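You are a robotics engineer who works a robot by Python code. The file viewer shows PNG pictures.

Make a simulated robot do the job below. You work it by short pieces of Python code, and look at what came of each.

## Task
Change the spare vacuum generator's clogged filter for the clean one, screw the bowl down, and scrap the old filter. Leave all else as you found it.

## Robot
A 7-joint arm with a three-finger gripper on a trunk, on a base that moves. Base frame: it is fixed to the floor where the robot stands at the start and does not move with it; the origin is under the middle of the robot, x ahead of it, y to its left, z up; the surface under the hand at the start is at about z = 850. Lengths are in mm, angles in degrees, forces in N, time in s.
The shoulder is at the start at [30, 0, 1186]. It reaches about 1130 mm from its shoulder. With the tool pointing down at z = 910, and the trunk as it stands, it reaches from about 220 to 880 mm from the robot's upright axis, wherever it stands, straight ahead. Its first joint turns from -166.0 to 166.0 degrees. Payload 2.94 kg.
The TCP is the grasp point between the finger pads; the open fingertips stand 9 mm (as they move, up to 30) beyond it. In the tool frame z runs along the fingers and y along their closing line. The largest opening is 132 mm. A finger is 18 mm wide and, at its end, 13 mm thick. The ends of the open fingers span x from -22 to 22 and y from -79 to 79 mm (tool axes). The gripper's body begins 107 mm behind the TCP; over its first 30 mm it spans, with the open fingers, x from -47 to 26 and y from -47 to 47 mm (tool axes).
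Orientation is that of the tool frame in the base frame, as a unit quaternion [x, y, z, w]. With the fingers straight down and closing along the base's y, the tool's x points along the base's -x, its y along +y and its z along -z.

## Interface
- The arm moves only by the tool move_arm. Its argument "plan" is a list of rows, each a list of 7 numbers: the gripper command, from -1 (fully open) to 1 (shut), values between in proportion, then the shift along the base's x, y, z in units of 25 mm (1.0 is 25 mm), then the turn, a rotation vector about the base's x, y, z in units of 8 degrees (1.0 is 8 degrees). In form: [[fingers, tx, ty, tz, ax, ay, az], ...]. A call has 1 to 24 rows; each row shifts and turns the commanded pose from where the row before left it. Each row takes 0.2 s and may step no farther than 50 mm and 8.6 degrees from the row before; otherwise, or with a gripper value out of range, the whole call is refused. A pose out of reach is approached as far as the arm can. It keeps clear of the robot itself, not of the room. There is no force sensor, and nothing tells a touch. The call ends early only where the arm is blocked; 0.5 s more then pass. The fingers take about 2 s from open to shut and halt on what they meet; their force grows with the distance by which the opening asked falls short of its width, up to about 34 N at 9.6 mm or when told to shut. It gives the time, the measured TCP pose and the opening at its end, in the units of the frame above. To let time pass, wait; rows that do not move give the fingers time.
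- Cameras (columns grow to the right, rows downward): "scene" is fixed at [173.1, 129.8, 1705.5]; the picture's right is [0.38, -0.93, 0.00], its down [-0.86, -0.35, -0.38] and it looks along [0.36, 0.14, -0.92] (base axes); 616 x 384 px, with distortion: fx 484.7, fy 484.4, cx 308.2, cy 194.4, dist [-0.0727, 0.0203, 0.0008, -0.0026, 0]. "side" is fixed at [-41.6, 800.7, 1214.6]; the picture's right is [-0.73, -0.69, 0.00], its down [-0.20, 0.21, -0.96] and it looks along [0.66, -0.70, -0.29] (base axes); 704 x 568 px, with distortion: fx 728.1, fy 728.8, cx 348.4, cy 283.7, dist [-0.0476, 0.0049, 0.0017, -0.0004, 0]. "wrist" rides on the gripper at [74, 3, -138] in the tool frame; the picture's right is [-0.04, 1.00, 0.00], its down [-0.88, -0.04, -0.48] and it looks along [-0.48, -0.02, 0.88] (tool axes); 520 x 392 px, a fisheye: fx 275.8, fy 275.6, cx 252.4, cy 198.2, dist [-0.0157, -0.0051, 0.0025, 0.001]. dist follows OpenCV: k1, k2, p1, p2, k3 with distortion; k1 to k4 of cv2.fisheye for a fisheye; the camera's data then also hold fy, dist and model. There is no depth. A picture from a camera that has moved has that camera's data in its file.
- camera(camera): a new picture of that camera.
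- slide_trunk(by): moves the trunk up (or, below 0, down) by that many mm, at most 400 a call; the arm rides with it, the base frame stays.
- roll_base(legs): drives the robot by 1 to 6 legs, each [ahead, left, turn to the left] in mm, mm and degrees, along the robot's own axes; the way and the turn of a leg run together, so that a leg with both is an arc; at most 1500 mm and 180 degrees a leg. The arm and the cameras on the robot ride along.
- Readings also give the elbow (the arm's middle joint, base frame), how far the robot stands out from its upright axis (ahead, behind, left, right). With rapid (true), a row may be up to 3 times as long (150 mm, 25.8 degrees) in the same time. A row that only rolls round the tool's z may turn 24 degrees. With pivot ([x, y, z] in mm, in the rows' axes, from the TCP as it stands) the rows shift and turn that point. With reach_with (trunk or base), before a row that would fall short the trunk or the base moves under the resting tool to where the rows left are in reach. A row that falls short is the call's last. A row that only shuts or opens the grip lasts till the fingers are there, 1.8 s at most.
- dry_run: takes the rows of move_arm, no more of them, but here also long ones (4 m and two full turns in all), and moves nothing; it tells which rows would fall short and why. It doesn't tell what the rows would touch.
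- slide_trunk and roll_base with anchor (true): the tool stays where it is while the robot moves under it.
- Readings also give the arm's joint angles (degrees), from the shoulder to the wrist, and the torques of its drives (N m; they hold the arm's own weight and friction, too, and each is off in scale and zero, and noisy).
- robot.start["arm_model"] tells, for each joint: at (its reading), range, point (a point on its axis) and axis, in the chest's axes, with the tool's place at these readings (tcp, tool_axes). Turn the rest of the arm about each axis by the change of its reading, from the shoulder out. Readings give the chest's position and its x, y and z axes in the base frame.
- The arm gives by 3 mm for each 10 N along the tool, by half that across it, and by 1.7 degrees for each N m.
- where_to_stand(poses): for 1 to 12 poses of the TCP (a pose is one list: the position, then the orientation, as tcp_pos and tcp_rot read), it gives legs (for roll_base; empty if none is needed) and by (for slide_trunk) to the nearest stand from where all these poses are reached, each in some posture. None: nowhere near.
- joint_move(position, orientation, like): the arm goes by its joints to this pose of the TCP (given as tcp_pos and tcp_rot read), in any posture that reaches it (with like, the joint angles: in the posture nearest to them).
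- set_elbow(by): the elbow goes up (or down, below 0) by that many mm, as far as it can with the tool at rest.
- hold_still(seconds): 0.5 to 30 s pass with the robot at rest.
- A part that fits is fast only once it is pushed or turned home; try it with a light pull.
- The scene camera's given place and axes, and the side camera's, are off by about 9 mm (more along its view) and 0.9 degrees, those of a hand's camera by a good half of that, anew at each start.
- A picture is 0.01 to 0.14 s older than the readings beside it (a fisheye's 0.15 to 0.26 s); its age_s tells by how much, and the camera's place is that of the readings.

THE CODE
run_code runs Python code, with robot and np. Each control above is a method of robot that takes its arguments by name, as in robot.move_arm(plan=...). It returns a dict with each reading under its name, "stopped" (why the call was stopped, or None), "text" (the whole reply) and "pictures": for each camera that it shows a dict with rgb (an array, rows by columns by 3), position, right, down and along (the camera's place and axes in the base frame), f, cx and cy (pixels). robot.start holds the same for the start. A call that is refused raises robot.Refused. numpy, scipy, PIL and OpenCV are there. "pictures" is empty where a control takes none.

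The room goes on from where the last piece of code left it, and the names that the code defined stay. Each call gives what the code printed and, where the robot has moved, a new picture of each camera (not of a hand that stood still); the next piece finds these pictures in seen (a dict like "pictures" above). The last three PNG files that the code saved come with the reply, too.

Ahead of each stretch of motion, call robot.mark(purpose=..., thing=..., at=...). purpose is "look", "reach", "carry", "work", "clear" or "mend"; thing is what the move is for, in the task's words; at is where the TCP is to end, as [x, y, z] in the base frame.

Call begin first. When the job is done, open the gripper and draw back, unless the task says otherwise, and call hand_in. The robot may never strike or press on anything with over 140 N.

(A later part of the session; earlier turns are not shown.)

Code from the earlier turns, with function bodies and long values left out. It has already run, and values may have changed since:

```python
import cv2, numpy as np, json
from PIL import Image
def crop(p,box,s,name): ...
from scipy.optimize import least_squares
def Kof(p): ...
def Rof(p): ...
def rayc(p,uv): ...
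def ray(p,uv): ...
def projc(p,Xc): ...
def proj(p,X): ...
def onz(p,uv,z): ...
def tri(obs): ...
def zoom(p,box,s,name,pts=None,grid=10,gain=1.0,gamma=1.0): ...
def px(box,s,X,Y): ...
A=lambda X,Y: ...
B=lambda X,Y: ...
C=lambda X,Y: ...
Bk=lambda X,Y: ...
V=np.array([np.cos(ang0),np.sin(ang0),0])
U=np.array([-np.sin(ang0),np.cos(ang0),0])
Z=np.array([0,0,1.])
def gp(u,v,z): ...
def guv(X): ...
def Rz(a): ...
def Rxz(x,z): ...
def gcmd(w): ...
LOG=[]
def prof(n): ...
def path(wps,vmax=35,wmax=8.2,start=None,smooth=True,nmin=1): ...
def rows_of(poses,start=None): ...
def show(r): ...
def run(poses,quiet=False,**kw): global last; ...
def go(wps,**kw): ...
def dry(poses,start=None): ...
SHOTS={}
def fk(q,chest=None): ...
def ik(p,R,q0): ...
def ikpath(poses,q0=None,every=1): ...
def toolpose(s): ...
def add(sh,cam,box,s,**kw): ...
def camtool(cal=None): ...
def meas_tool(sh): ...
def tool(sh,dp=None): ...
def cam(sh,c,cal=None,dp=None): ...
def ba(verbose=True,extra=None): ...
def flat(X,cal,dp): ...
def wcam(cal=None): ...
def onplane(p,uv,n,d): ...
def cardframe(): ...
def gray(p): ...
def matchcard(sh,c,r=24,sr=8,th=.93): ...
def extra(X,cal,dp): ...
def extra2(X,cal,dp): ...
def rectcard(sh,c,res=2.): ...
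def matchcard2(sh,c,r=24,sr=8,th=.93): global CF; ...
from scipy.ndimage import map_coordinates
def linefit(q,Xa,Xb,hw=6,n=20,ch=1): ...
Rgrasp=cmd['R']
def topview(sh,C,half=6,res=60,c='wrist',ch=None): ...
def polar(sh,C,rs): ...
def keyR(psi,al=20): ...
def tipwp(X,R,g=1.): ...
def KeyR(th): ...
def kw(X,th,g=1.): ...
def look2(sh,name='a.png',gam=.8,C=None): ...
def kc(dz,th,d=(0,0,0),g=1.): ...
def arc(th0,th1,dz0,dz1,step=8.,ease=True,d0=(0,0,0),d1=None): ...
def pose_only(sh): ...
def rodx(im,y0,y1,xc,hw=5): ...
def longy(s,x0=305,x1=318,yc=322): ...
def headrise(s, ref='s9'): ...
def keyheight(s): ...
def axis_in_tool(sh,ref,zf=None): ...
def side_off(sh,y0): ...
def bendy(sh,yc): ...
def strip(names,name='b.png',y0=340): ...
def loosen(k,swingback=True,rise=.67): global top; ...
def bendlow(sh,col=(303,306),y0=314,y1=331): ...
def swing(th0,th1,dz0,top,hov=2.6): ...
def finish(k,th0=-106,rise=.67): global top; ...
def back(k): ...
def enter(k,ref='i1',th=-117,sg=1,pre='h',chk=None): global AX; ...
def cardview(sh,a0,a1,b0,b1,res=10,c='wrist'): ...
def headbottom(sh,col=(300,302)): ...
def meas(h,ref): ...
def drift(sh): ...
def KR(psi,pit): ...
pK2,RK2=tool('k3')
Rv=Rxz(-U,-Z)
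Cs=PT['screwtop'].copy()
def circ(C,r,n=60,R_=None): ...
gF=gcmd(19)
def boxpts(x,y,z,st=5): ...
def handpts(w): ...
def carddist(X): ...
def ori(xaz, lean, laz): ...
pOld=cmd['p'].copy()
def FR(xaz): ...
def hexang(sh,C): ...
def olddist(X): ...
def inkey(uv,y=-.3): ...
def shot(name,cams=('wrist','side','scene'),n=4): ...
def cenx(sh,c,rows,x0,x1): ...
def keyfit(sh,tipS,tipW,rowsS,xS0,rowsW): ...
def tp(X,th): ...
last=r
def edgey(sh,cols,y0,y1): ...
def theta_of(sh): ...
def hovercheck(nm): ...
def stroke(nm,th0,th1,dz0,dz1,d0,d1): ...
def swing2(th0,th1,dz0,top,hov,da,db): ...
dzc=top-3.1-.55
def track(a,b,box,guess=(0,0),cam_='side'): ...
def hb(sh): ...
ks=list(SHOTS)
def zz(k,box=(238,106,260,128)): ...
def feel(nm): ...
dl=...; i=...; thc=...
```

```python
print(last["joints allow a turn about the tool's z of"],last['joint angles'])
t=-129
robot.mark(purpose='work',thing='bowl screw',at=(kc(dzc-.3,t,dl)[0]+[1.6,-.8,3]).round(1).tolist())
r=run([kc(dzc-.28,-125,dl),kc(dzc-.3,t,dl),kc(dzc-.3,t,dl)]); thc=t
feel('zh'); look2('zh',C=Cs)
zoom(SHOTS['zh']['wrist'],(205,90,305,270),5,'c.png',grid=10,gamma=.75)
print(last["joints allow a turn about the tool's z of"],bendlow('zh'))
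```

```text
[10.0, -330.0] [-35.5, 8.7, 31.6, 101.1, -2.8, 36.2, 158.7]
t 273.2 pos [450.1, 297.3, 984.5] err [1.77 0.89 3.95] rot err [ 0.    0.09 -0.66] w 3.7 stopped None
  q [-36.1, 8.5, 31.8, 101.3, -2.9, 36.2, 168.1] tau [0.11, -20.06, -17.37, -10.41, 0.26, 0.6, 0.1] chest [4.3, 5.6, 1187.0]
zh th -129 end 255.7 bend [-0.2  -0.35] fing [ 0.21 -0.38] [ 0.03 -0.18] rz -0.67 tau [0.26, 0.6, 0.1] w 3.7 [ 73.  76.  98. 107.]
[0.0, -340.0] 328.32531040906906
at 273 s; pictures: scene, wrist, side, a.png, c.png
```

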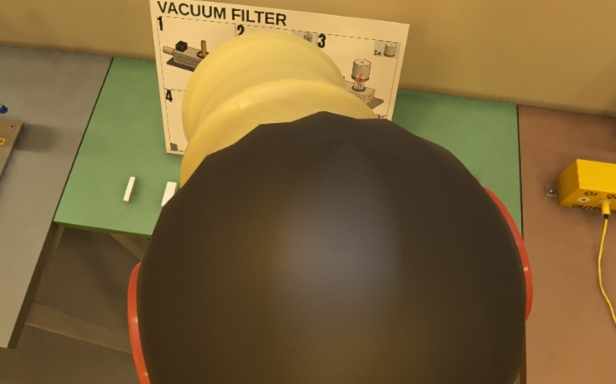

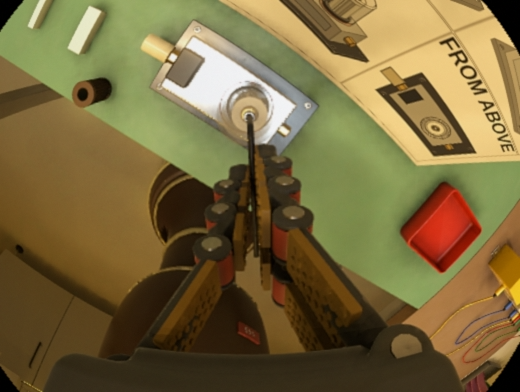

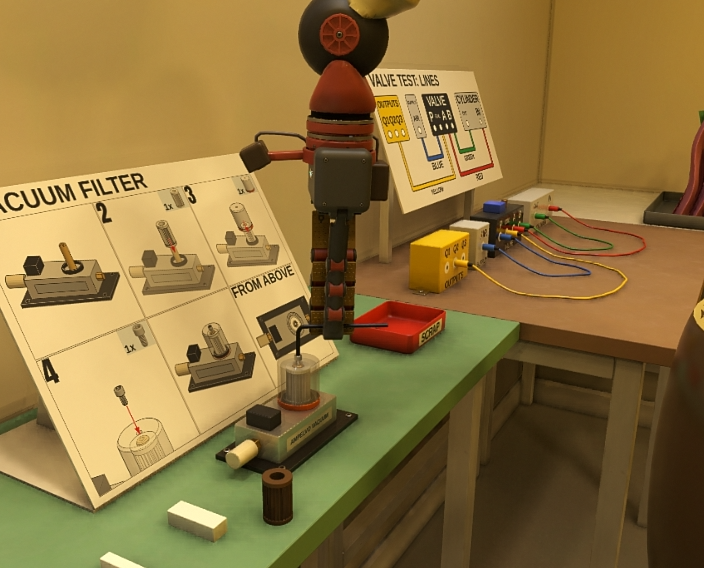

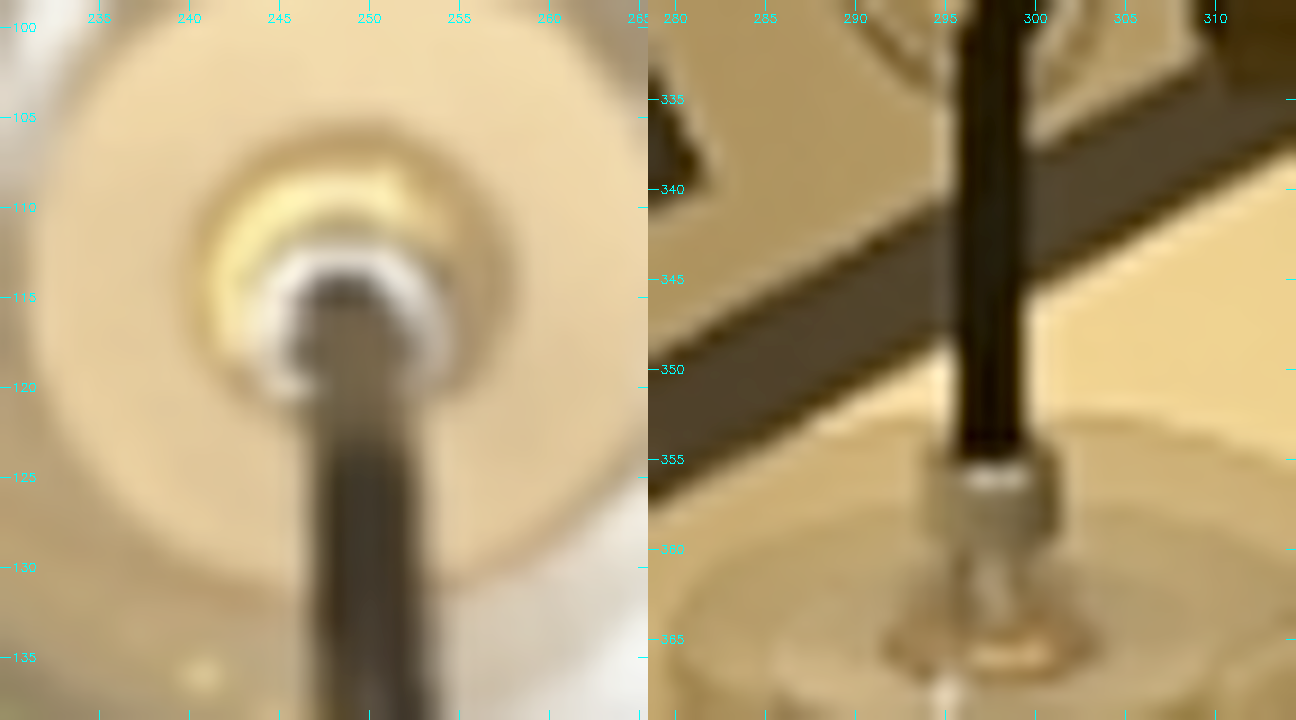

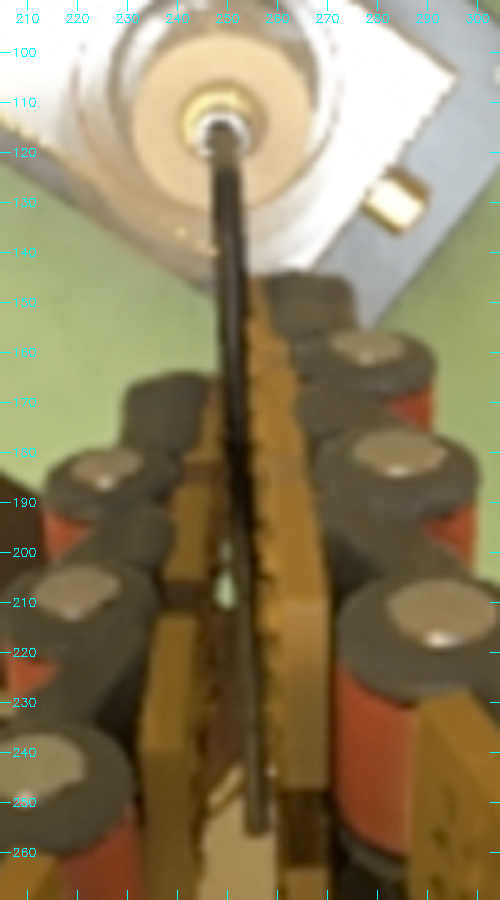

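```python
for k in ('w7','x4','y4','zg6','zh'):
    g=gray(SHOTS[k]['wrist']).astype(float); print(k,rodx(g,250,254,255,4).round(2),rodx(g,128,140,250,6).round(2),SHOTS[k]['last']['joint torques'][4:])
def zs(k,box=(290,349,306,369)):
    im=SHOTS[k]['side']['f32']; kk=im[347:351,304:310].mean(); im=im[box[1]:box[3],box[0]:box[2]]*185/kk
    c=cv2.resize(im,None,fx=14,fy=14,interpolation=cv2.INTER_LANCZOS4); c=np.clip(c,0,255).astype(np.uint8).copy(); cv2.putText(c,'%s %s'%(k,theta_of(k)),(5,20),0,.5,(255,0,0),1); return c
Image.fromarray(np.vstack([np.hstack([zs(k) for k in row]) for row in (('z3','zf0','zf1','zf2','zg0','zg1'),('zg2','zg3','zg4','zg5','zg6','zh'),('s0','s8','s9','s10','s11','y4'))])).save('a.png')
for k in ('s0','s4','s8','s9','s10','s11','s12','s13','y4','z3','zf0','zf1','zf2','zg0','zg1','zg2','zg3','zg4','zg5','zg6','zh'):
    g=gray(SHOTS[k]['side']).astype(float); g=g/g[347:351,304:310].mean()*200
    print(k,g[352:362,301].round(0),g[352:362,294].round(0))
```

```text
w7 [255.53   4.82] [250.38   6.66] [-0.12, -0.67, 0.11]
x4 [255.55   4.85] [250.42   6.75] [0.19, -1.48, -0.11]
y4 [255.55   4.82] [250.39   6.75] [-0.31, 0.23, -0.1]
zg6 [255.67   4.81] [250.18   6.63] [0.37, 0.11, -0.16]
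zh [255.7    4.81] [250.17   6.62] [0.26, 0.6, 0.1]
s0 [171. 159. 142. 105.  81.  65.  64.  76. 130. 128.] [178. 154. 145. 134. 136. 133. 132. 134. 144. 127.]
s4 [174. 162. 145. 115.  95.  77.  77.  86. 133. 130.] [184. 160. 149. 134. 135. 132. 130. 132. 147. 130.]
s8 [173. 161. 141. 100.  75.  61.  61.  72. 128. 124.] [183. 159. 146. 127. 129. 126. 124. 127. 142. 124.]
s9 [176. 163. 136.  85.  79.  72.  70.  80. 130. 122.] [187. 163. 142. 121. 128. 126. 123. 125. 142. 125.]
s10 [179. 166. 139.  84.  70.  62.  62.  73. 127. 123.] [181. 163. 142. 123. 134. 131. 129. 130. 144. 124.]
s11 [177. 165. 145.  96.  65.  62.  63.  80. 145. 133.] [185. 168. 136. 113. 133. 132. 129. 134. 152. 134.]
s12 [176. 163. 128.  85.  60.  57.  56.  77. 147. 125.] [176. 160. 129. 117. 127. 126. 124. 129. 146. 122.]
s13 [178. 163.  90.  74.  64.  60.  57.  85. 157. 125.] [183. 163. 112. 126. 138. 135. 132. 139. 152. 127.]
y4 [201. 165. 114.  76.  57.  56.  54.  79. 149. 118.] [205. 162. 126. 127. 137. 135. 132. 136. 151. 133.]
z3 [196. 167. 123.  74.  65.  61.  60.  73. 125. 137.] [202. 164. 138. 118. 138. 137. 133. 136. 150. 135.]
zf0 [197. 166. 134.  71.  67.  63.  62.  72. 124. 130.] [202. 165. 134. 112. 134. 134. 129. 131. 145. 132.]
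zf1 [196. 165. 134.  77.  68.  64.  62.  72. 121. 129.] [204. 165. 137. 116. 138. 138. 134. 135. 146. 127.]
zf2 [197. 165. 135.  76.  66.  60.  58.  69. 119. 123.] [204. 163. 134. 111. 132. 130. 127. 128. 140. 124.]
zg0 [204. 167. 137.  81.  69.  62.  60.  70. 116. 122.] [204. 163. 134. 109. 129. 128. 124. 127. 141. 122.]
zg1 [204. 167. 138.  82.  68.  60.  58.  68. 119. 123.] [206. 163. 143. 121. 128. 126. 121. 125. 141. 124.]
zg2 [204. 166. 139.  84.  72.  64.  63.  73. 121. 124.] [205. 162. 142. 122. 130. 130. 127. 128. 142. 125.]
zg3 [203. 166. 138.  84.  69.  60.  58.  70. 119. 122.] [204. 162. 142. 120. 128. 126. 122. 124. 140. 127.]
zg4 [202. 165. 140.  87.  77.  72.  70.  80. 123. 125.] [205. 160. 142. 121. 129. 128. 124. 126. 141. 130.]
zg5 [203. 165. 138.  86.  77.  71.  69.  79. 123. 124.] [205. 162. 141. 120. 128. 126. 122. 125. 141. 129.]
zg6 [205. 166. 140.  90.  81.  74.  72.  80. 123. 123.] [207. 163. 142. 120. 129. 129. 123. 127. 142. 130.]
zh [204. 166. 140.  90.  79.  70.  69.  79. 122. 121.] [207. 163. 143. 120. 128. 126. 123. 125. 140. 129.]
at 273 s; pictures: a.png
```

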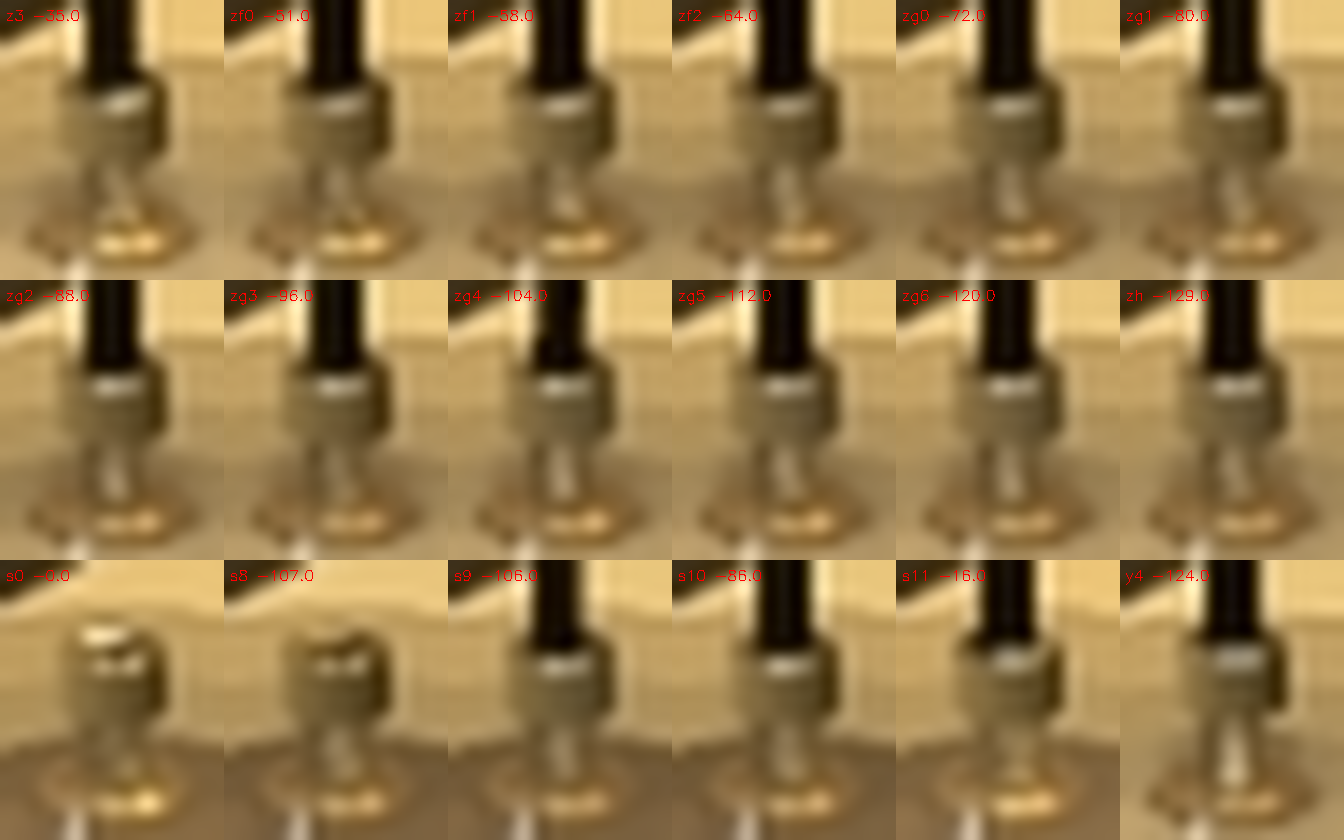

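```python
for k in ('s8','s9','s10','s11','s12','s13','i1','i2b'):
    g=gray(SHOTS[k]['wrist']).astype(float)
    try: print(k,theta_of(k),[rodx(g,y,y+4,255,4).round(2).tolist() for y in (232,238)],rodx(g,124,136,250,6).round(2),SHOTS[k]['last']['joint torques'][6])
    except Exception as e: print(k,e)
for k in ('z3','zf0','zf1','zf2','zg0','zg1','zg2','zg3','zg4','zg5','zg6','zh','y4'):
    g=gray(SHOTS[k]['wrist']).astype(float); print(k,theta_of(k),rodx(g,250,254,255,4).round(2),rodx(g,124,132,250,6).round(2))
free=[(l['r']['joint torques'][6]) for l in LOG[-45:-12]]; print(np.mean(free),np.std(free))
r=robot.hold_still(seconds=.5); print(r['joint torques'])
r=robot.hold_still(seconds=.5); print(r['joint torques']); last=r
```

```text
s8 -107.0 [[255.06, 4.95], [255.28, 4.76]] [250.47   6.22] -0.02
s9 -106.0 [[255.05, 4.96], [255.28, 4.9]] [250.44   6.39] -0.16
s10 -86.0 [[254.67, 4.27], [255.15, 4.73]] [250.7    6.03] -0.29
s11 -16.0 [[254.8, 4.28], [254.99, 4.02]] [250.32   6.38] -0.02
s12 90.0 [[254.42, 3.94], [254.55, 3.74]] [250.58   6.33] -0.1
s13 -164.0 [[255.31, 5.49], [255.15, 5.06]] [250.63   6.4 ] -0.03
i1 -116.0 [[255.28, 5.2], [255.38, 5.04]] [250.45   6.37] -0.08
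i2b -106.0 [[254.84, 4.54], [255.09, 4.57]] [250.53   6.39] 0.1
z3 -35.0 [255.14   4.18] [249.97   6.3 ]
zf0 -51.0 [255.41   4.49] [249.95   6.29]
zf1 -58.0 [255.41   4.7 ] [249.96   6.3 ]
zf2 -64.0 [255.47   4.69] [249.88   6.24]
zg0 -72.0 [255.42   4.66] [249.97   6.35]
zg1 -80.0 [255.45   4.69] [250.     6.35]
zg2 -88.0 [255.51   4.69] [249.99   6.34]
zg3 -96.0 [255.46   4.59] [249.96   6.3 ]
zg4 -104.0 [255.51   4.63] [249.89   6.28]
zg5 -112.0 [255.64   4.81] [249.86   6.26]
zg6 -120.0 [255.67   4.81] [249.87   6.27]
zh -129.0 [255.7    4.81] [249.85   6.23]
y4 -124.0 [255.55   4.82] [249.98   6.33]
-0.09151515151515152 0.08359792704843359
[-0.18, -21.34, -16.67, -9.89, 0.37, 0.34, 0.13]
[0.21, -20.58, -16.85, -11.01, 0.07, 0.49, 0.16]
at 274 s; pictures: scene, wrist, side
```

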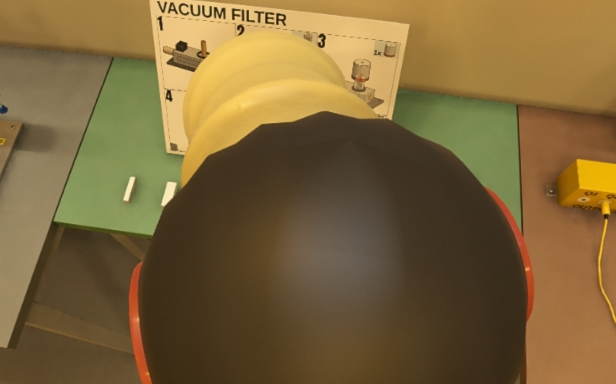

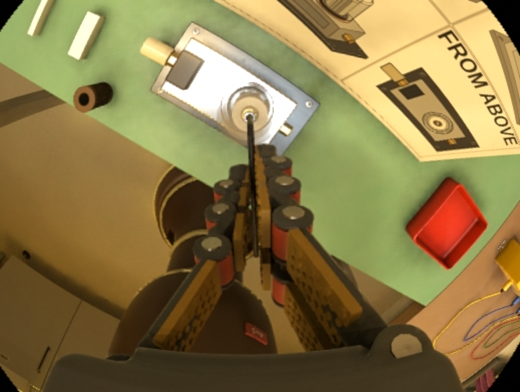

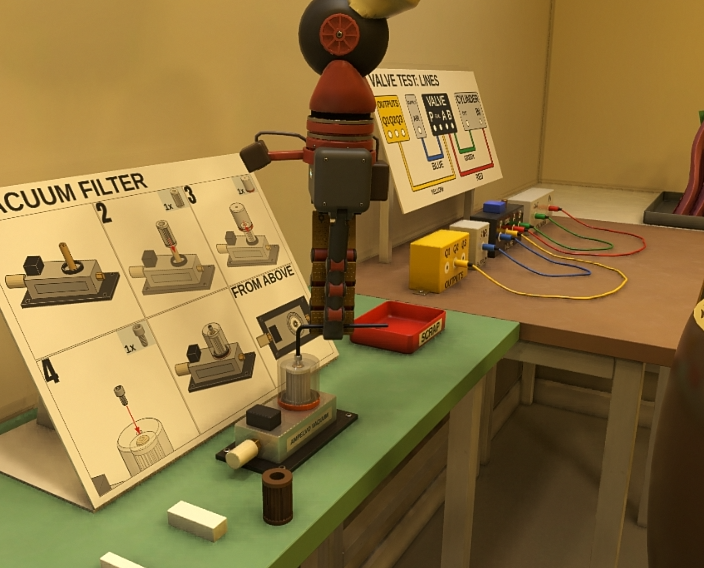

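```python
B=np.array([U,V,Z])
print('Rgrasp axes in uvz\n',(B@Rgrasp.as_matrix()).T, '\npK2',pK2,guv(pK2))
print('Rv',(B@Rv.as_matrix()).T,'pOld',pOld,guv(pOld),gF)
for i,l in enumerate(LOG):
    c=l['cmd']; g=guv(c['p'])
    if 190<g[0]<300: print(i,round(l['r']['t'],1),g.round(1),guv(np.array(l['r']['tcp_pos'])).round(1),(B@c['R'].as_matrix())[:,2].round(2),(B@c['R'].as_matrix())[:,0].round(2),round(c['g'],2),l['r']['grip_width'],np.round(l['r']['joint angles']).tolist())
print([(k,guv(SHOTS[k]['cmd']['p']).round(0).tolist()) for k in SHOTS if 'cmd' in SHOTS[k] and 190<guv(SHOTS[k]['cmd']['p'])[0]<300])
```

```text
Rgrasp axes in uvz
 [[-1.   -0.02 -0.  ]
 [ 0.01 -0.44 -0.9 ]
 [-0.01  0.9  -0.44]] 
pK2 [364.46 527.73 879.1 ] [215.69 -54.97 879.1 ]
Rv [[-1. -0.  0.]
 [-0. -1.  0.]
 [ 0.  0. -1.]] pOld [372.26 444.38 901.2 ] [133.  -68.  901.2] 0.7121212121212122
2 7.8 [224.  -75.  899.9] [223.8 -75.8 901.6] [ 0.    0.77 -0.64] [-1. -0. -0.] 0.79 13.5 [-77.0, 4.0, 74.0, 72.0, -89.0, 42.0, 50.0]
3 9.5 [221.5 -65.3 880.5] [220.  -67.5 882.2] [-0.01  0.9  -0.44] [-1.   -0.02 -0.  ] 0.83 11.7 [-80.0, 11.0, 81.0, 64.0, -100.0, 56.0, 62.0]
4 10.5 [221.3 -52.1 876.9] [221.2 -54.  878.7] [-0.01  0.9  -0.44] [-1.   -0.02 -0.  ] 0.83 11.7 [-78.0, 12.0, 80.0, 62.0, -101.0, 56.0, 62.0]
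5 11.5 [221.3 -52.1 876.9] [220.5 -52.8 878.6] [-0.01  0.9  -0.44] [-1.   -0.02 -0.  ] 1.0 4.2 [-78.0, 12.0, 80.0, 62.0, -101.0, 56.0, 62.0]
41 117.5 [216.5 -56.  899.7] [216.9 -55.8 900.1] [-0.01  0.9  -0.44] [-1.   -0.02 -0.  ] 1.0 3.8 [-78.0, 5.0, 86.0, 60.0, -99.0, 55.0, 59.0]
42 119.3 [216.5 -56.5 879.9] [215.6 -54.6 879.6] [-0.01  0.9  -0.44] [-1.   -0.02 -0.  ] 1.0 4.5 [-78.0, 8.0, 86.0, 58.0, -100.0, 56.0, 61.0]
43 120.1 [216.5 -56.5 879.9] [215.1 -54.6 879.4] [-0.01  0.9  -0.44] [-1.   -0.02 -0.  ] 0.84 10.6 [-78.0, 8.0, 86.0, 58.0, -100.0, 55.0, 61.0]
57 146.2 [256.2 168.2 934.3] [256.8 169.8 932.5] [-0.16  0.01 -0.99] [-0.86 -0.5   0.13] 0.39 39.9 [-51.0, 68.0, 4.0, 36.0, -8.0, 76.0, -20.0]
58 147.5 [250.5 168.5 900.3] [251.4 168.4 899.9] [-0.16  0.01 -0.99] [-0.86 -0.5   0.13] 0.45 36.3 [-51.0, 69.0, 6.0, 37.0, -8.0, 73.0, -20.0]
59 149.5 [250.5 168.5 900.3] [249.7 169.  900.1] [-0.16  0.01 -0.99] [-0.86 -0.5   0.13] 0.71 24.8 [-51.0, 69.0, 6.0, 37.0, -8.0, 73.0, -20.0]
60 150.6 [256.9 168.2 922.1] [258.1 169.7 921.6] [-0.16  0.01 -0.99] [-0.86 -0.5   0.13] 0.71 24.8 [-52.0, 69.0, 5.0, 36.0, -8.0, 75.0, -20.0]
72 176.6 [216.2 -69.2 884.3] [215.8 -67.  882.3] [-0.01  0.9  -0.44] [-1.   -0.02 -0.  ] 0.83 10.9 [-79.0, 12.0, 77.0, 68.0, -101.0, 57.0, 65.0]
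73 177.6 [216.  -57.2 878.5] [215.9 -56.5 878.5] [-0.01  0.9  -0.44] [-1.   -0.02 -0.  ] 0.83 10.9 [-78.0, 13.0, 77.0, 67.0, -102.0, 56.0, 65.0]
74 178.5 [216.  -57.2 878.5] [216.5 -54.9 879.8] [-0.01  0.9  -0.44] [-1.   -0.02 -0.  ] 1.0 4.7 [-78.0, 13.0, 77.0, 67.0, -102.0, 56.0, 65.0]
[('s3', [224.0, -75.0, 900.0]), ('s4', [222.0, -65.0, 881.0]), ('s5', [221.0, -52.0, 877.0]), ('s6', [221.0, -52.0, 877.0]), ('k1', [217.0, -56.0, 900.0]), ('k2', [217.0, -56.0, 880.0]), ('k3', [217.0, -56.0, 880.0]), ('n1', [256.0, 168.0, 934.0]), ('n2', [250.0, 168.0, 900.0]), ('n3', [257.0, 168.0, 922.0]), ('t1', [216.0, -69.0, 884.0]), ('t2', [216.0, -57.0, 878.0])]
at 274 s; pictures: none, as the robot has not moved
```

```python
P=[kc(dzc-.1,-125,dl),kc(dzc+1.5,-122,dl),kc(dzc+5,-121,dl),kc(dzc+13,-118,dl),kc(dzc+23,-112,dl),kc(dzc+29,-107,dl)]
robot.mark(purpose='carry',thing='hex key',at=(P[-1][0]+[1.8,.5,3.5]).round(1).tolist())
run(P+[P[-1]])
s=shot('za',cams=('wrist','side'),n=8)
print(headbottom('za'),headbottom('s8'),drift('za')[0])
for k in ('s0','s8','za'):
    g=gray(SHOTS[k]['side']).astype(float); g=g/g[347:351,304:310].mean()*200
    print(k,g[352:362,301].round(0),g[352:362,294].round(0),g[352:362,297].round(0))
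look2('za',C=Cs); look2('s8','b.png',C=Cs)
hexang('za',Cs); hexang('s8',Cs)
```

```text
t 275.7 pos [462.2, 291.3, 1013.6] err [1.7  1.51 3.75] rot err [-0.31 -0.13 -0.64] w 3.7 stopped None
  q [-34.4, 7.1, 30.0, 100.9, -1.8, 39.3, 143.5] tau [1.01, -18.96, -18.11, -12.64, -0.06, -0.21, -0.19] chest [3.7, 5.1, 1187.1]
[206, 204, 205, 206, 203, 164, 126, 100, 91, 73, 72, 76, 107] [205, 203, 203, 206, 176, 165, 125, 95, 80, 60, 61, 65, 108] [1.99 0.22 3.22]
s0 [171. 159. 142. 105.  81.  65.  64.  76. 130. 128.] [178. 154. 145. 134. 136. 133. 132. 134. 144. 127.] [167. 147. 217. 110. 152. 108.  95.  96.  97. 101.]
s8 [173. 161. 141. 100.  75.  61.  61.  72. 128. 124.] [183. 159. 146. 127. 129. 126. 124. 127. 142. 124.] [173. 152. 146.  83. 136. 100.  87.  87.  93. 108.]
za [199. 161. 141. 104.  85.  74.  71.  80. 122. 130.] [203. 159. 145. 127. 130. 128. 124. 126. 141. 129.] [191. 150. 194.  96. 148. 110.  96.  98. 103. 116.]
centre (np.float64(-1.0), np.float64(0.8999999999999995)) [(np.float64(1.9), np.float64(50.8)), (np.float64(2.3), np.float64(49.5)), (np.float64(2.1), np.float64(47.6)), (np.float64(1.2), np.float64(43.7))]
centre (np.float64(0.9999999999999996), np.float64(0.9999999999999996)) [(np.float64(0.6), np.float64(18.7)), (np.float64(0.7), np.float64(16.9)), (np.float64(0.6), np.float64(13.5)), (np.float64(0.7), np.float64(9.3))]
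at 276 s; pictures: scene, wrist, side, a.png, b.png
```

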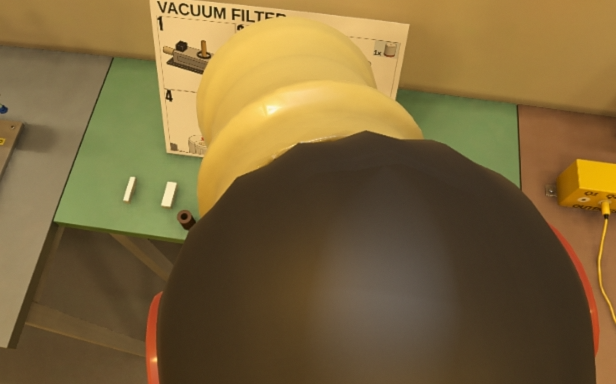

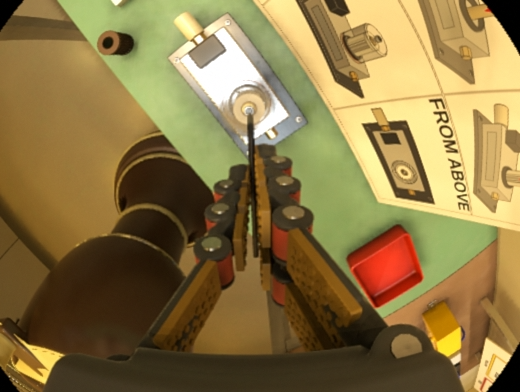

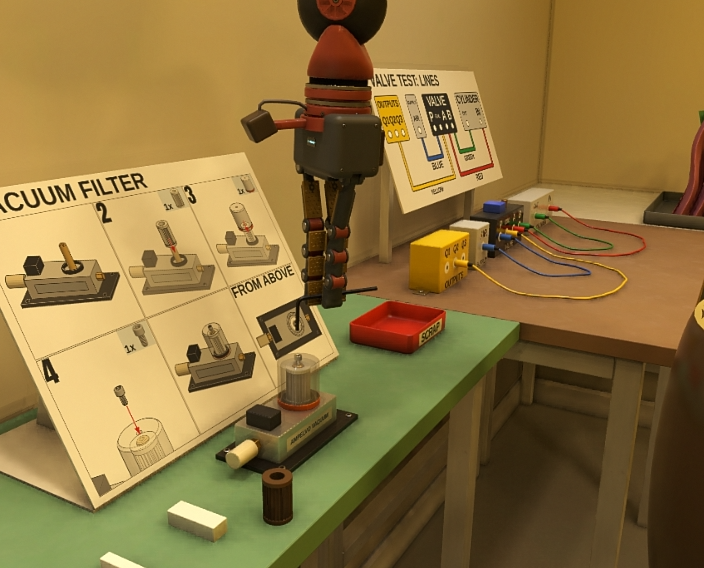

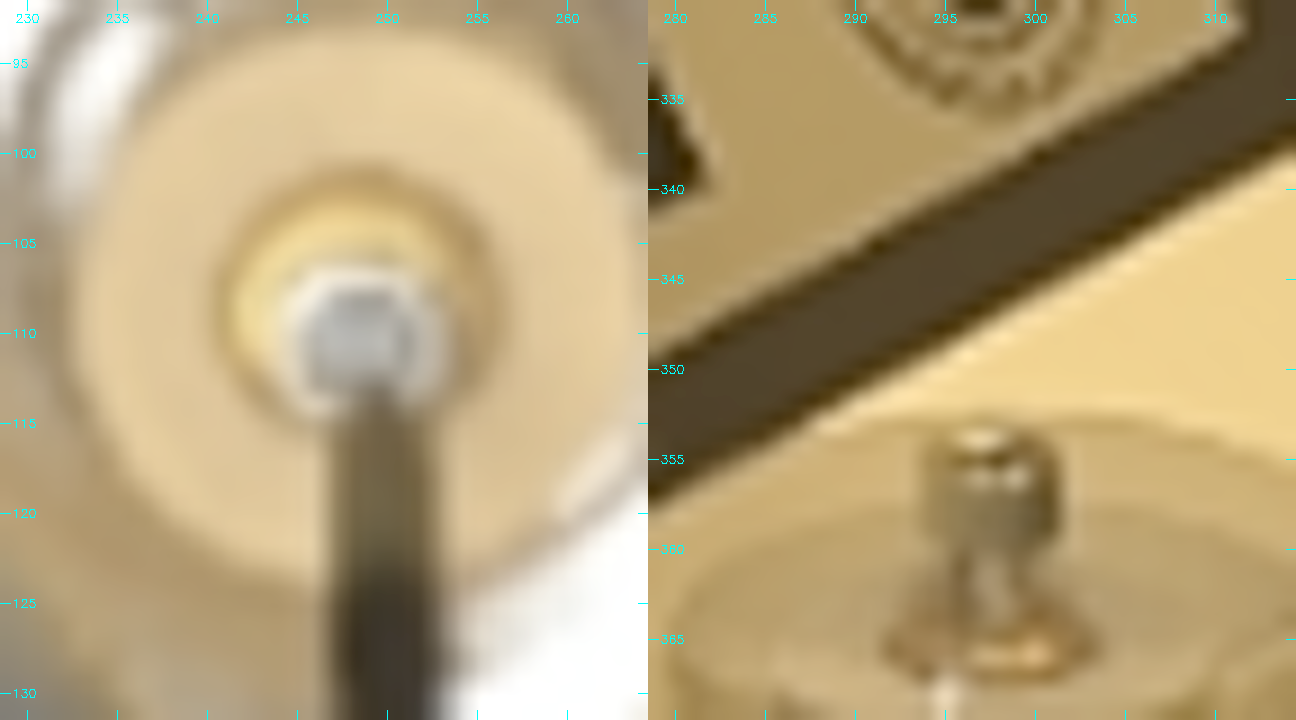

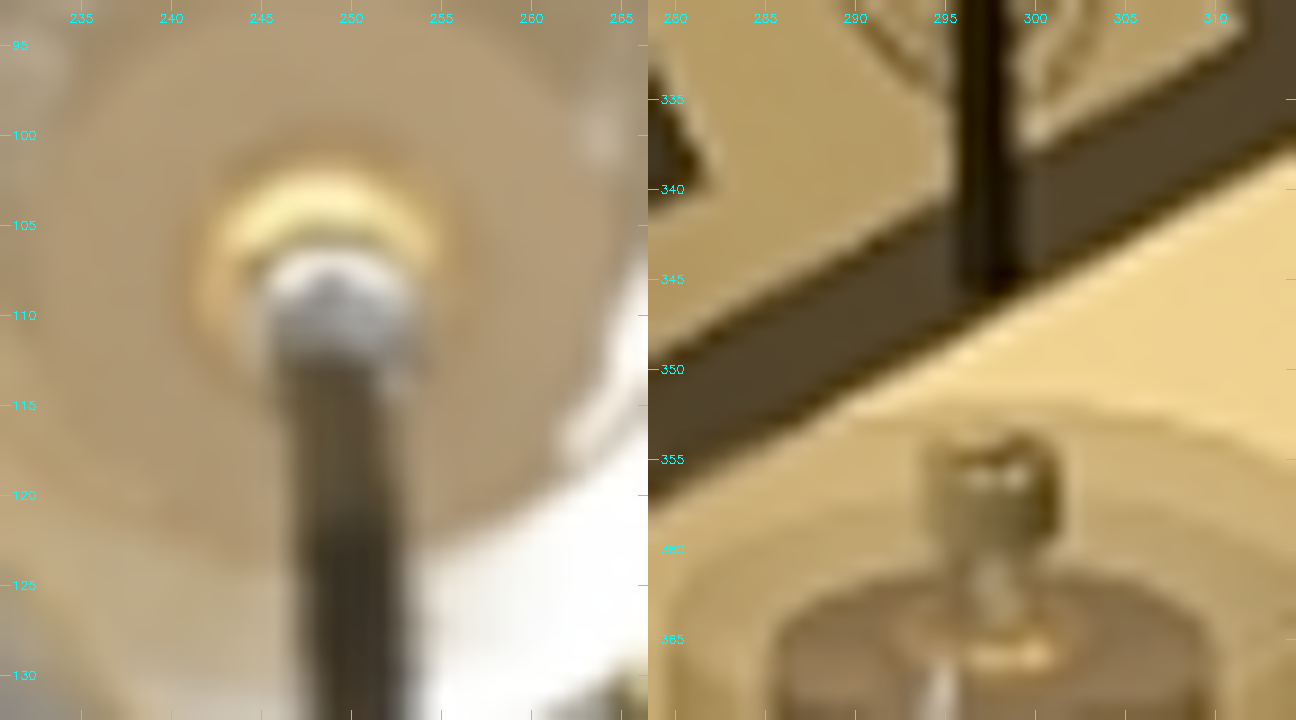

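```python
box=(268,342,330,418)
Image.fromarray(np.hstack([zoom(SHOTS[k]['side'],box,11,None,grid=5,gamma=.9) for k in ('s8','za')])).save('a.png')
print(list(SHOTS))
for b_ in [(278,392,290,412),(290,402,308,414),(308,392,322,412),(275,356,284,385),(313,356,323,385),(303,349,316,357),(280,351,292,358)]:
    print(b_,track('s8','za',b_,(0,0)))
```

```text
['s0', 's1', 's2', 's3', 's4', 's5', 's6', 's7', 's8', 's9', 's10', 's11', 's12', 's13', 'h1', 'i1', 'e2', 'h2', 'i2', 'h2b', 'i2b', 'e3', 'h3', 'h3b', 'hi3', 'e4', 'h4', 'h4b', 'hi4', 'e5', 'h5', 'h5a', 'h5x', 'g5', 'g5b', 'gi5', 'g6', 'g7', 'm6', 'k1', 'k2', 'k3', 'b1', 'b2', 'b3', 'b4', 'f1', 'f2', 'f3', 'f4', 'f5', 'n1', 'n2', 'n3', 'n4', 'n5', 'n6', 'c1', 'c2', 'c3', 'c4', 't0', 't1', 't2', 't3', 'u0', 'u1', 'v1', 'v1b', 'v1c', 'p1', 'v0', 'rg2', 'rg3', 'w1', 'w2', 'w3', 'w4', 'w5', 'w6', 'w7', 'x1', 'x2', 'x3', 'x4m', 'x4', 'y1', 'y2', 'y3', 'y4m', 'y4', 'z1', 'z2', 'z3', 'zf0', 'zf1', 'zf2', 'zg0', 'zg1', 'zg2', 'zg3', 'zg4', 'zg5', 'zg6', 'zh', 'za']
(278, 392, 290, 412) (array([-0.01,  0.25]), np.float64(7.3))
(290, 402, 308, 414) (array([0.45, 0.32]), np.float64(6.9))
(308, 392, 322, 412) (array([0.48, 0.34]), np.float64(7.0))
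(275, 356, 284, 385) (array([ 0.24, -0.05]), np.float64(6.5))
(313, 356, 323, 385) (array([ 0.17, -0.12]), np.float64(4.0))
(303, 349, 316, 357) (array([-0.33,  0.12]), np.float64(2.8))
(280, 351, 292, 358) (array([-0.49,  0.31]), np.float64(5.5))
at 276 s; pictures: a.png
```

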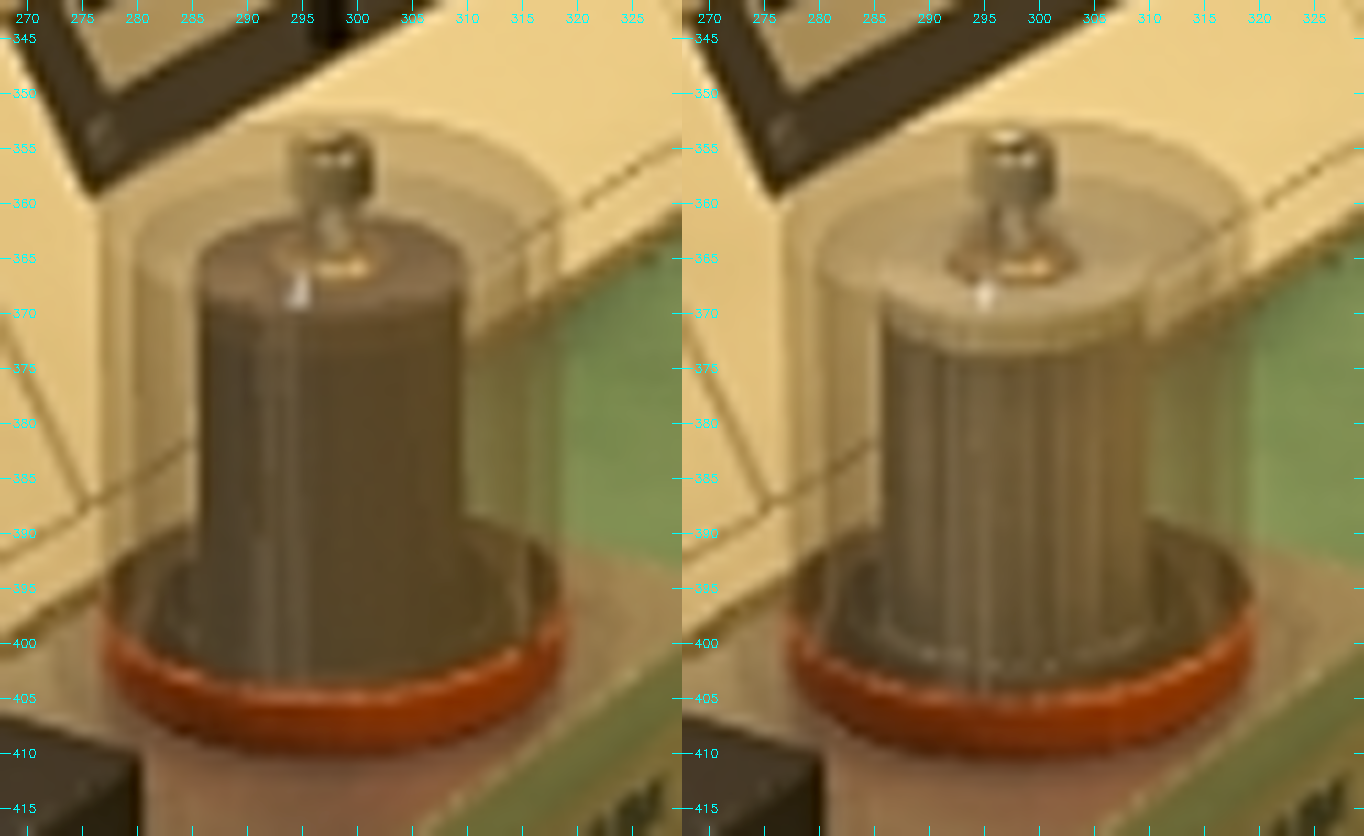

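```python
top=0.; T2=-3.; dh=np.array([0,-1.0,0])
P=path([kc(20,-80,dl),kc(10,-30,dh),kc(5,T2,dh),kc(1.6,T2,dh)],vmax=[12,12,8,3],wmax=8.2)
robot.mark(purpose='reach',thing='bowl screw',at=(P[-1][0]+[1.8,.3,3.2]).round(1).tolist())
run(P+[P[-1],P[-1]])
def hc2(nm):
    shot(nm,cams=('wrist','side'),n=6); g=gray(SHOTS[nm]['side'])
    print('drift',drift(nm)[0],'rod',[rodx(g,y,y+1,298,5)[0].round(2) for y in (342,344,346,348)]); look2(nm,C=Cs)
hc2('q1')
```

```text
t 279.4 pos [509.1, 322.5, 989.9] err [1.22 0.75 4.3 ] rot err [ 0.3   0.25 -1.1 ] w 3.7 stopped None
  q [-32.4, 16.8, 28.8, 90.2, 4.5, 44.0, 33.1] tau [0.59, -23.69, -19.65, -12.53, -0.05, 0.0, -0.11] chest [4.4, 5.6, 1187.0]
drift [1.91 0.9  4.27] rod [np.float64(296.45), np.float64(296.68), np.float64(297.1), np.float64(296.59)]
at 279 s; pictures: scene, wrist, side, a.png
```

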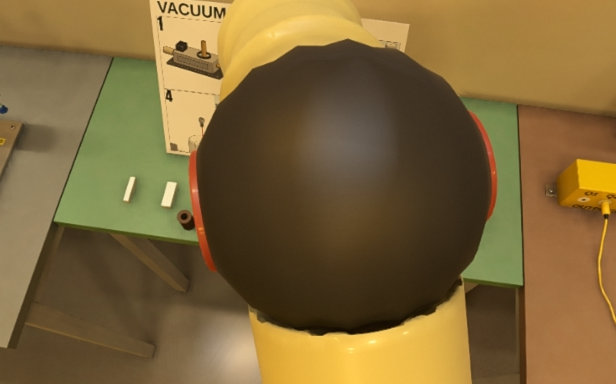

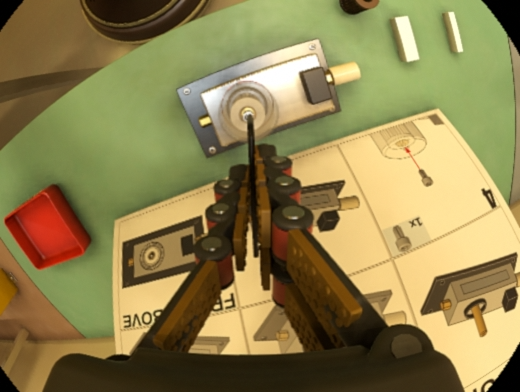

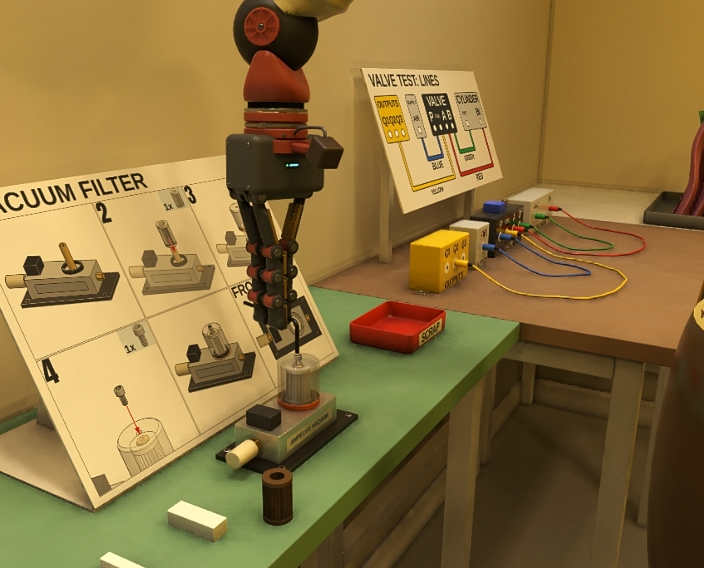

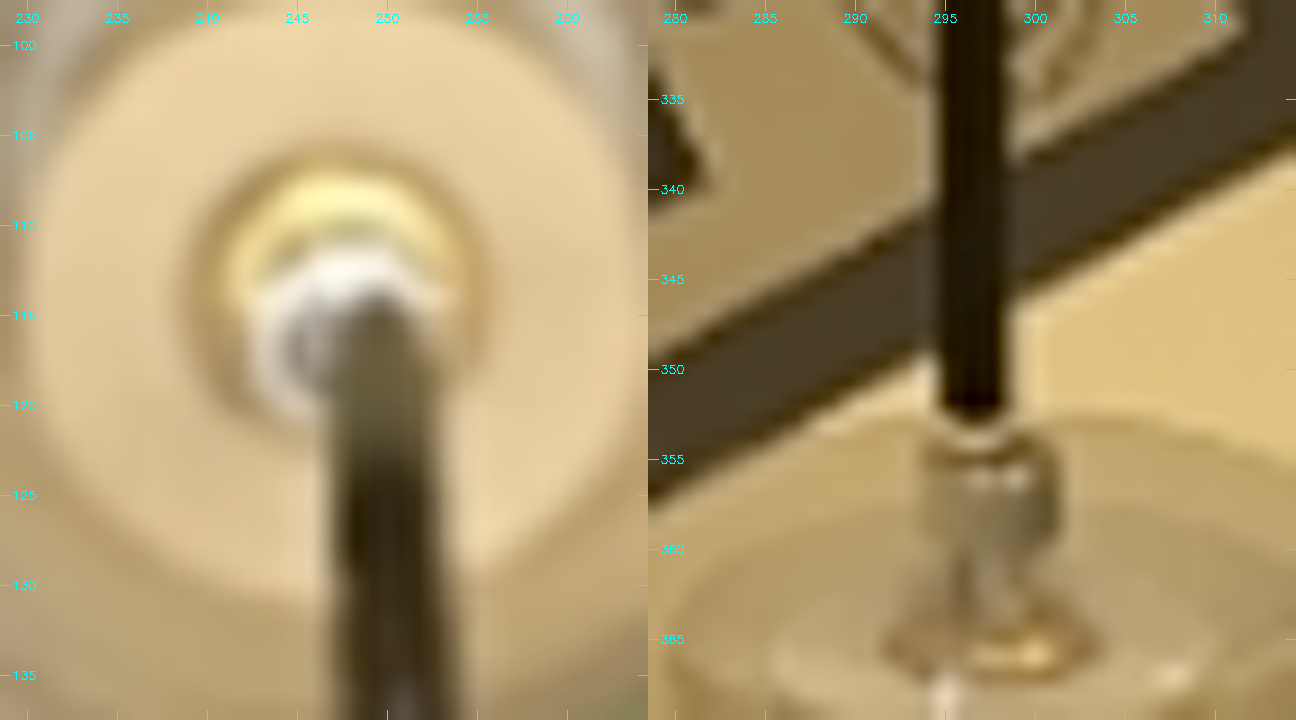

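```python
last=robot.hold_still(seconds=.5); hc2('q2')
print(track('q1','q2',(237,102,258,110),(0,0),'wrist'))
for ref in ('y4m','z3','x4m','w6'): print(ref,axis_in_tool('q2',ref))
```

```text
drift [1.96 0.79 4.32] rod [np.float64(296.4), np.float64(296.68), np.float64(297.09), np.float64(296.6)]
(array([-0.11, -0.09]), np.float64(4.9))
y4m (array([-0.39, -0.54]), np.float64(6.760381490178362))
z3 (array([-0.6 ,  0.35]), np.float64(11.749855048764566))
x4m (array([-0.68, -0.6 ]), np.float64(5.7172615803103355))
w6 (array([-0.77, -0.12]), np.float64(5.119758788091278))
at 280 s; pictures: scene, wrist, side, a.png
```

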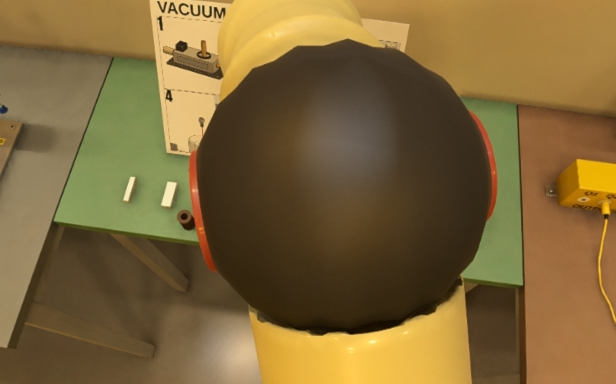

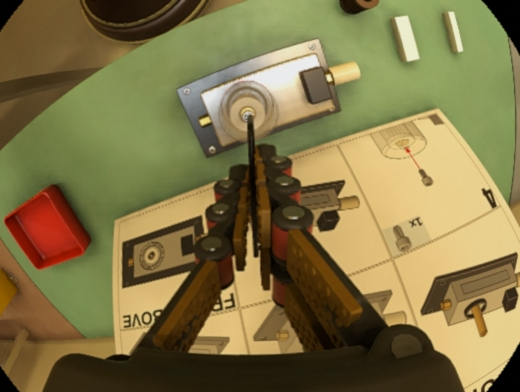

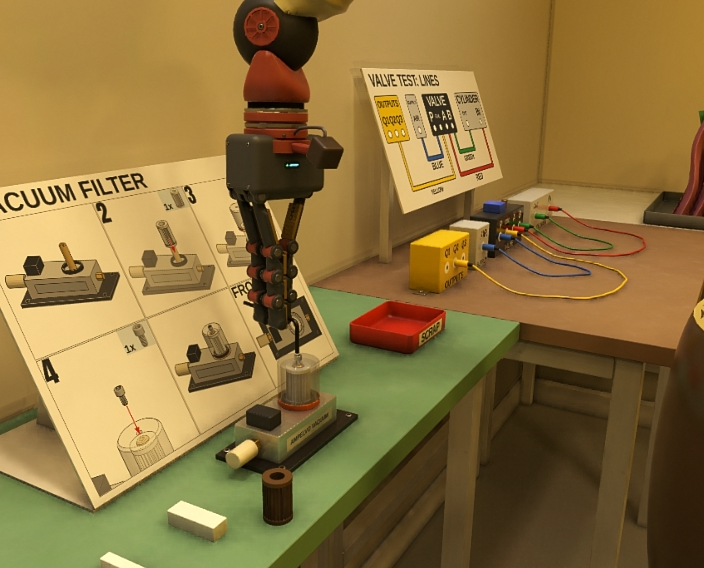

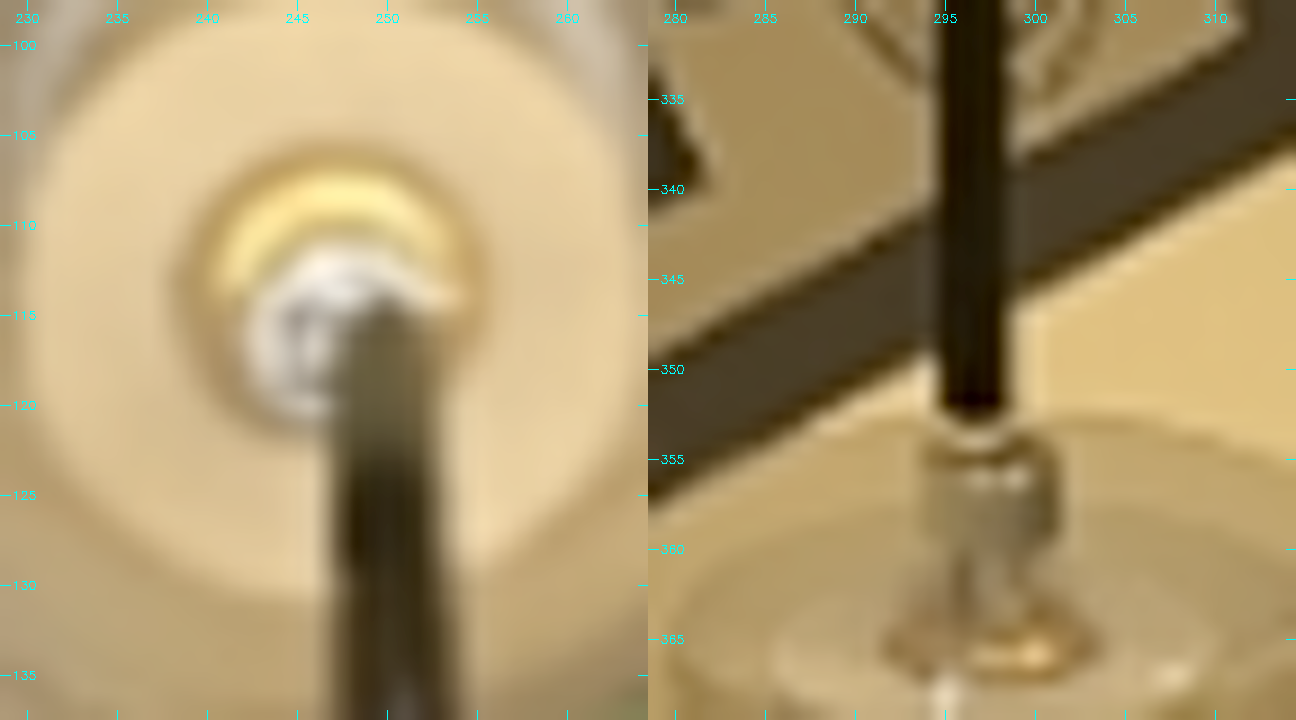

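```python
d0=dh+[.35,-1.6,0]
robot.mark(purpose='reach',thing='bowl screw',at=(kc(-.7,T2,d0)[0]+[1.8,.8,4.2]).round(1).tolist())
run([kc(.6,T2,d0),kc(-.7,T2,d0),kc(-.7,T2,d0),kc(-.7,T2,d0)])
hc2('q3'); print(track('q2','q3',(250,292,285,325),(1,2)))
```

```text
t 280.8 pos [510.3, 319.3, 986.3] err [ 2.07 -0.85  3.  ] rot err [ 0.3   0.25 -1.1 ] w 3.7 stopped None
  q [-32.2, 17.0, 29.0, 90.2, 4.6, 43.7, 32.9] tau [0.08, -24.35, -18.63, -12.38, -0.19, -0.14, -0.13] chest [4.4, 5.6, 1187.0]
drift [ 2.19 -0.25  3.02] rod [np.float64(297.36), np.float64(297.57), np.float64(297.69), np.float64(297.55)]
(array([0.95, 2.23]), np.float64(5.7))
at 281 s; pictures: scene, wrist, side, a.png
```

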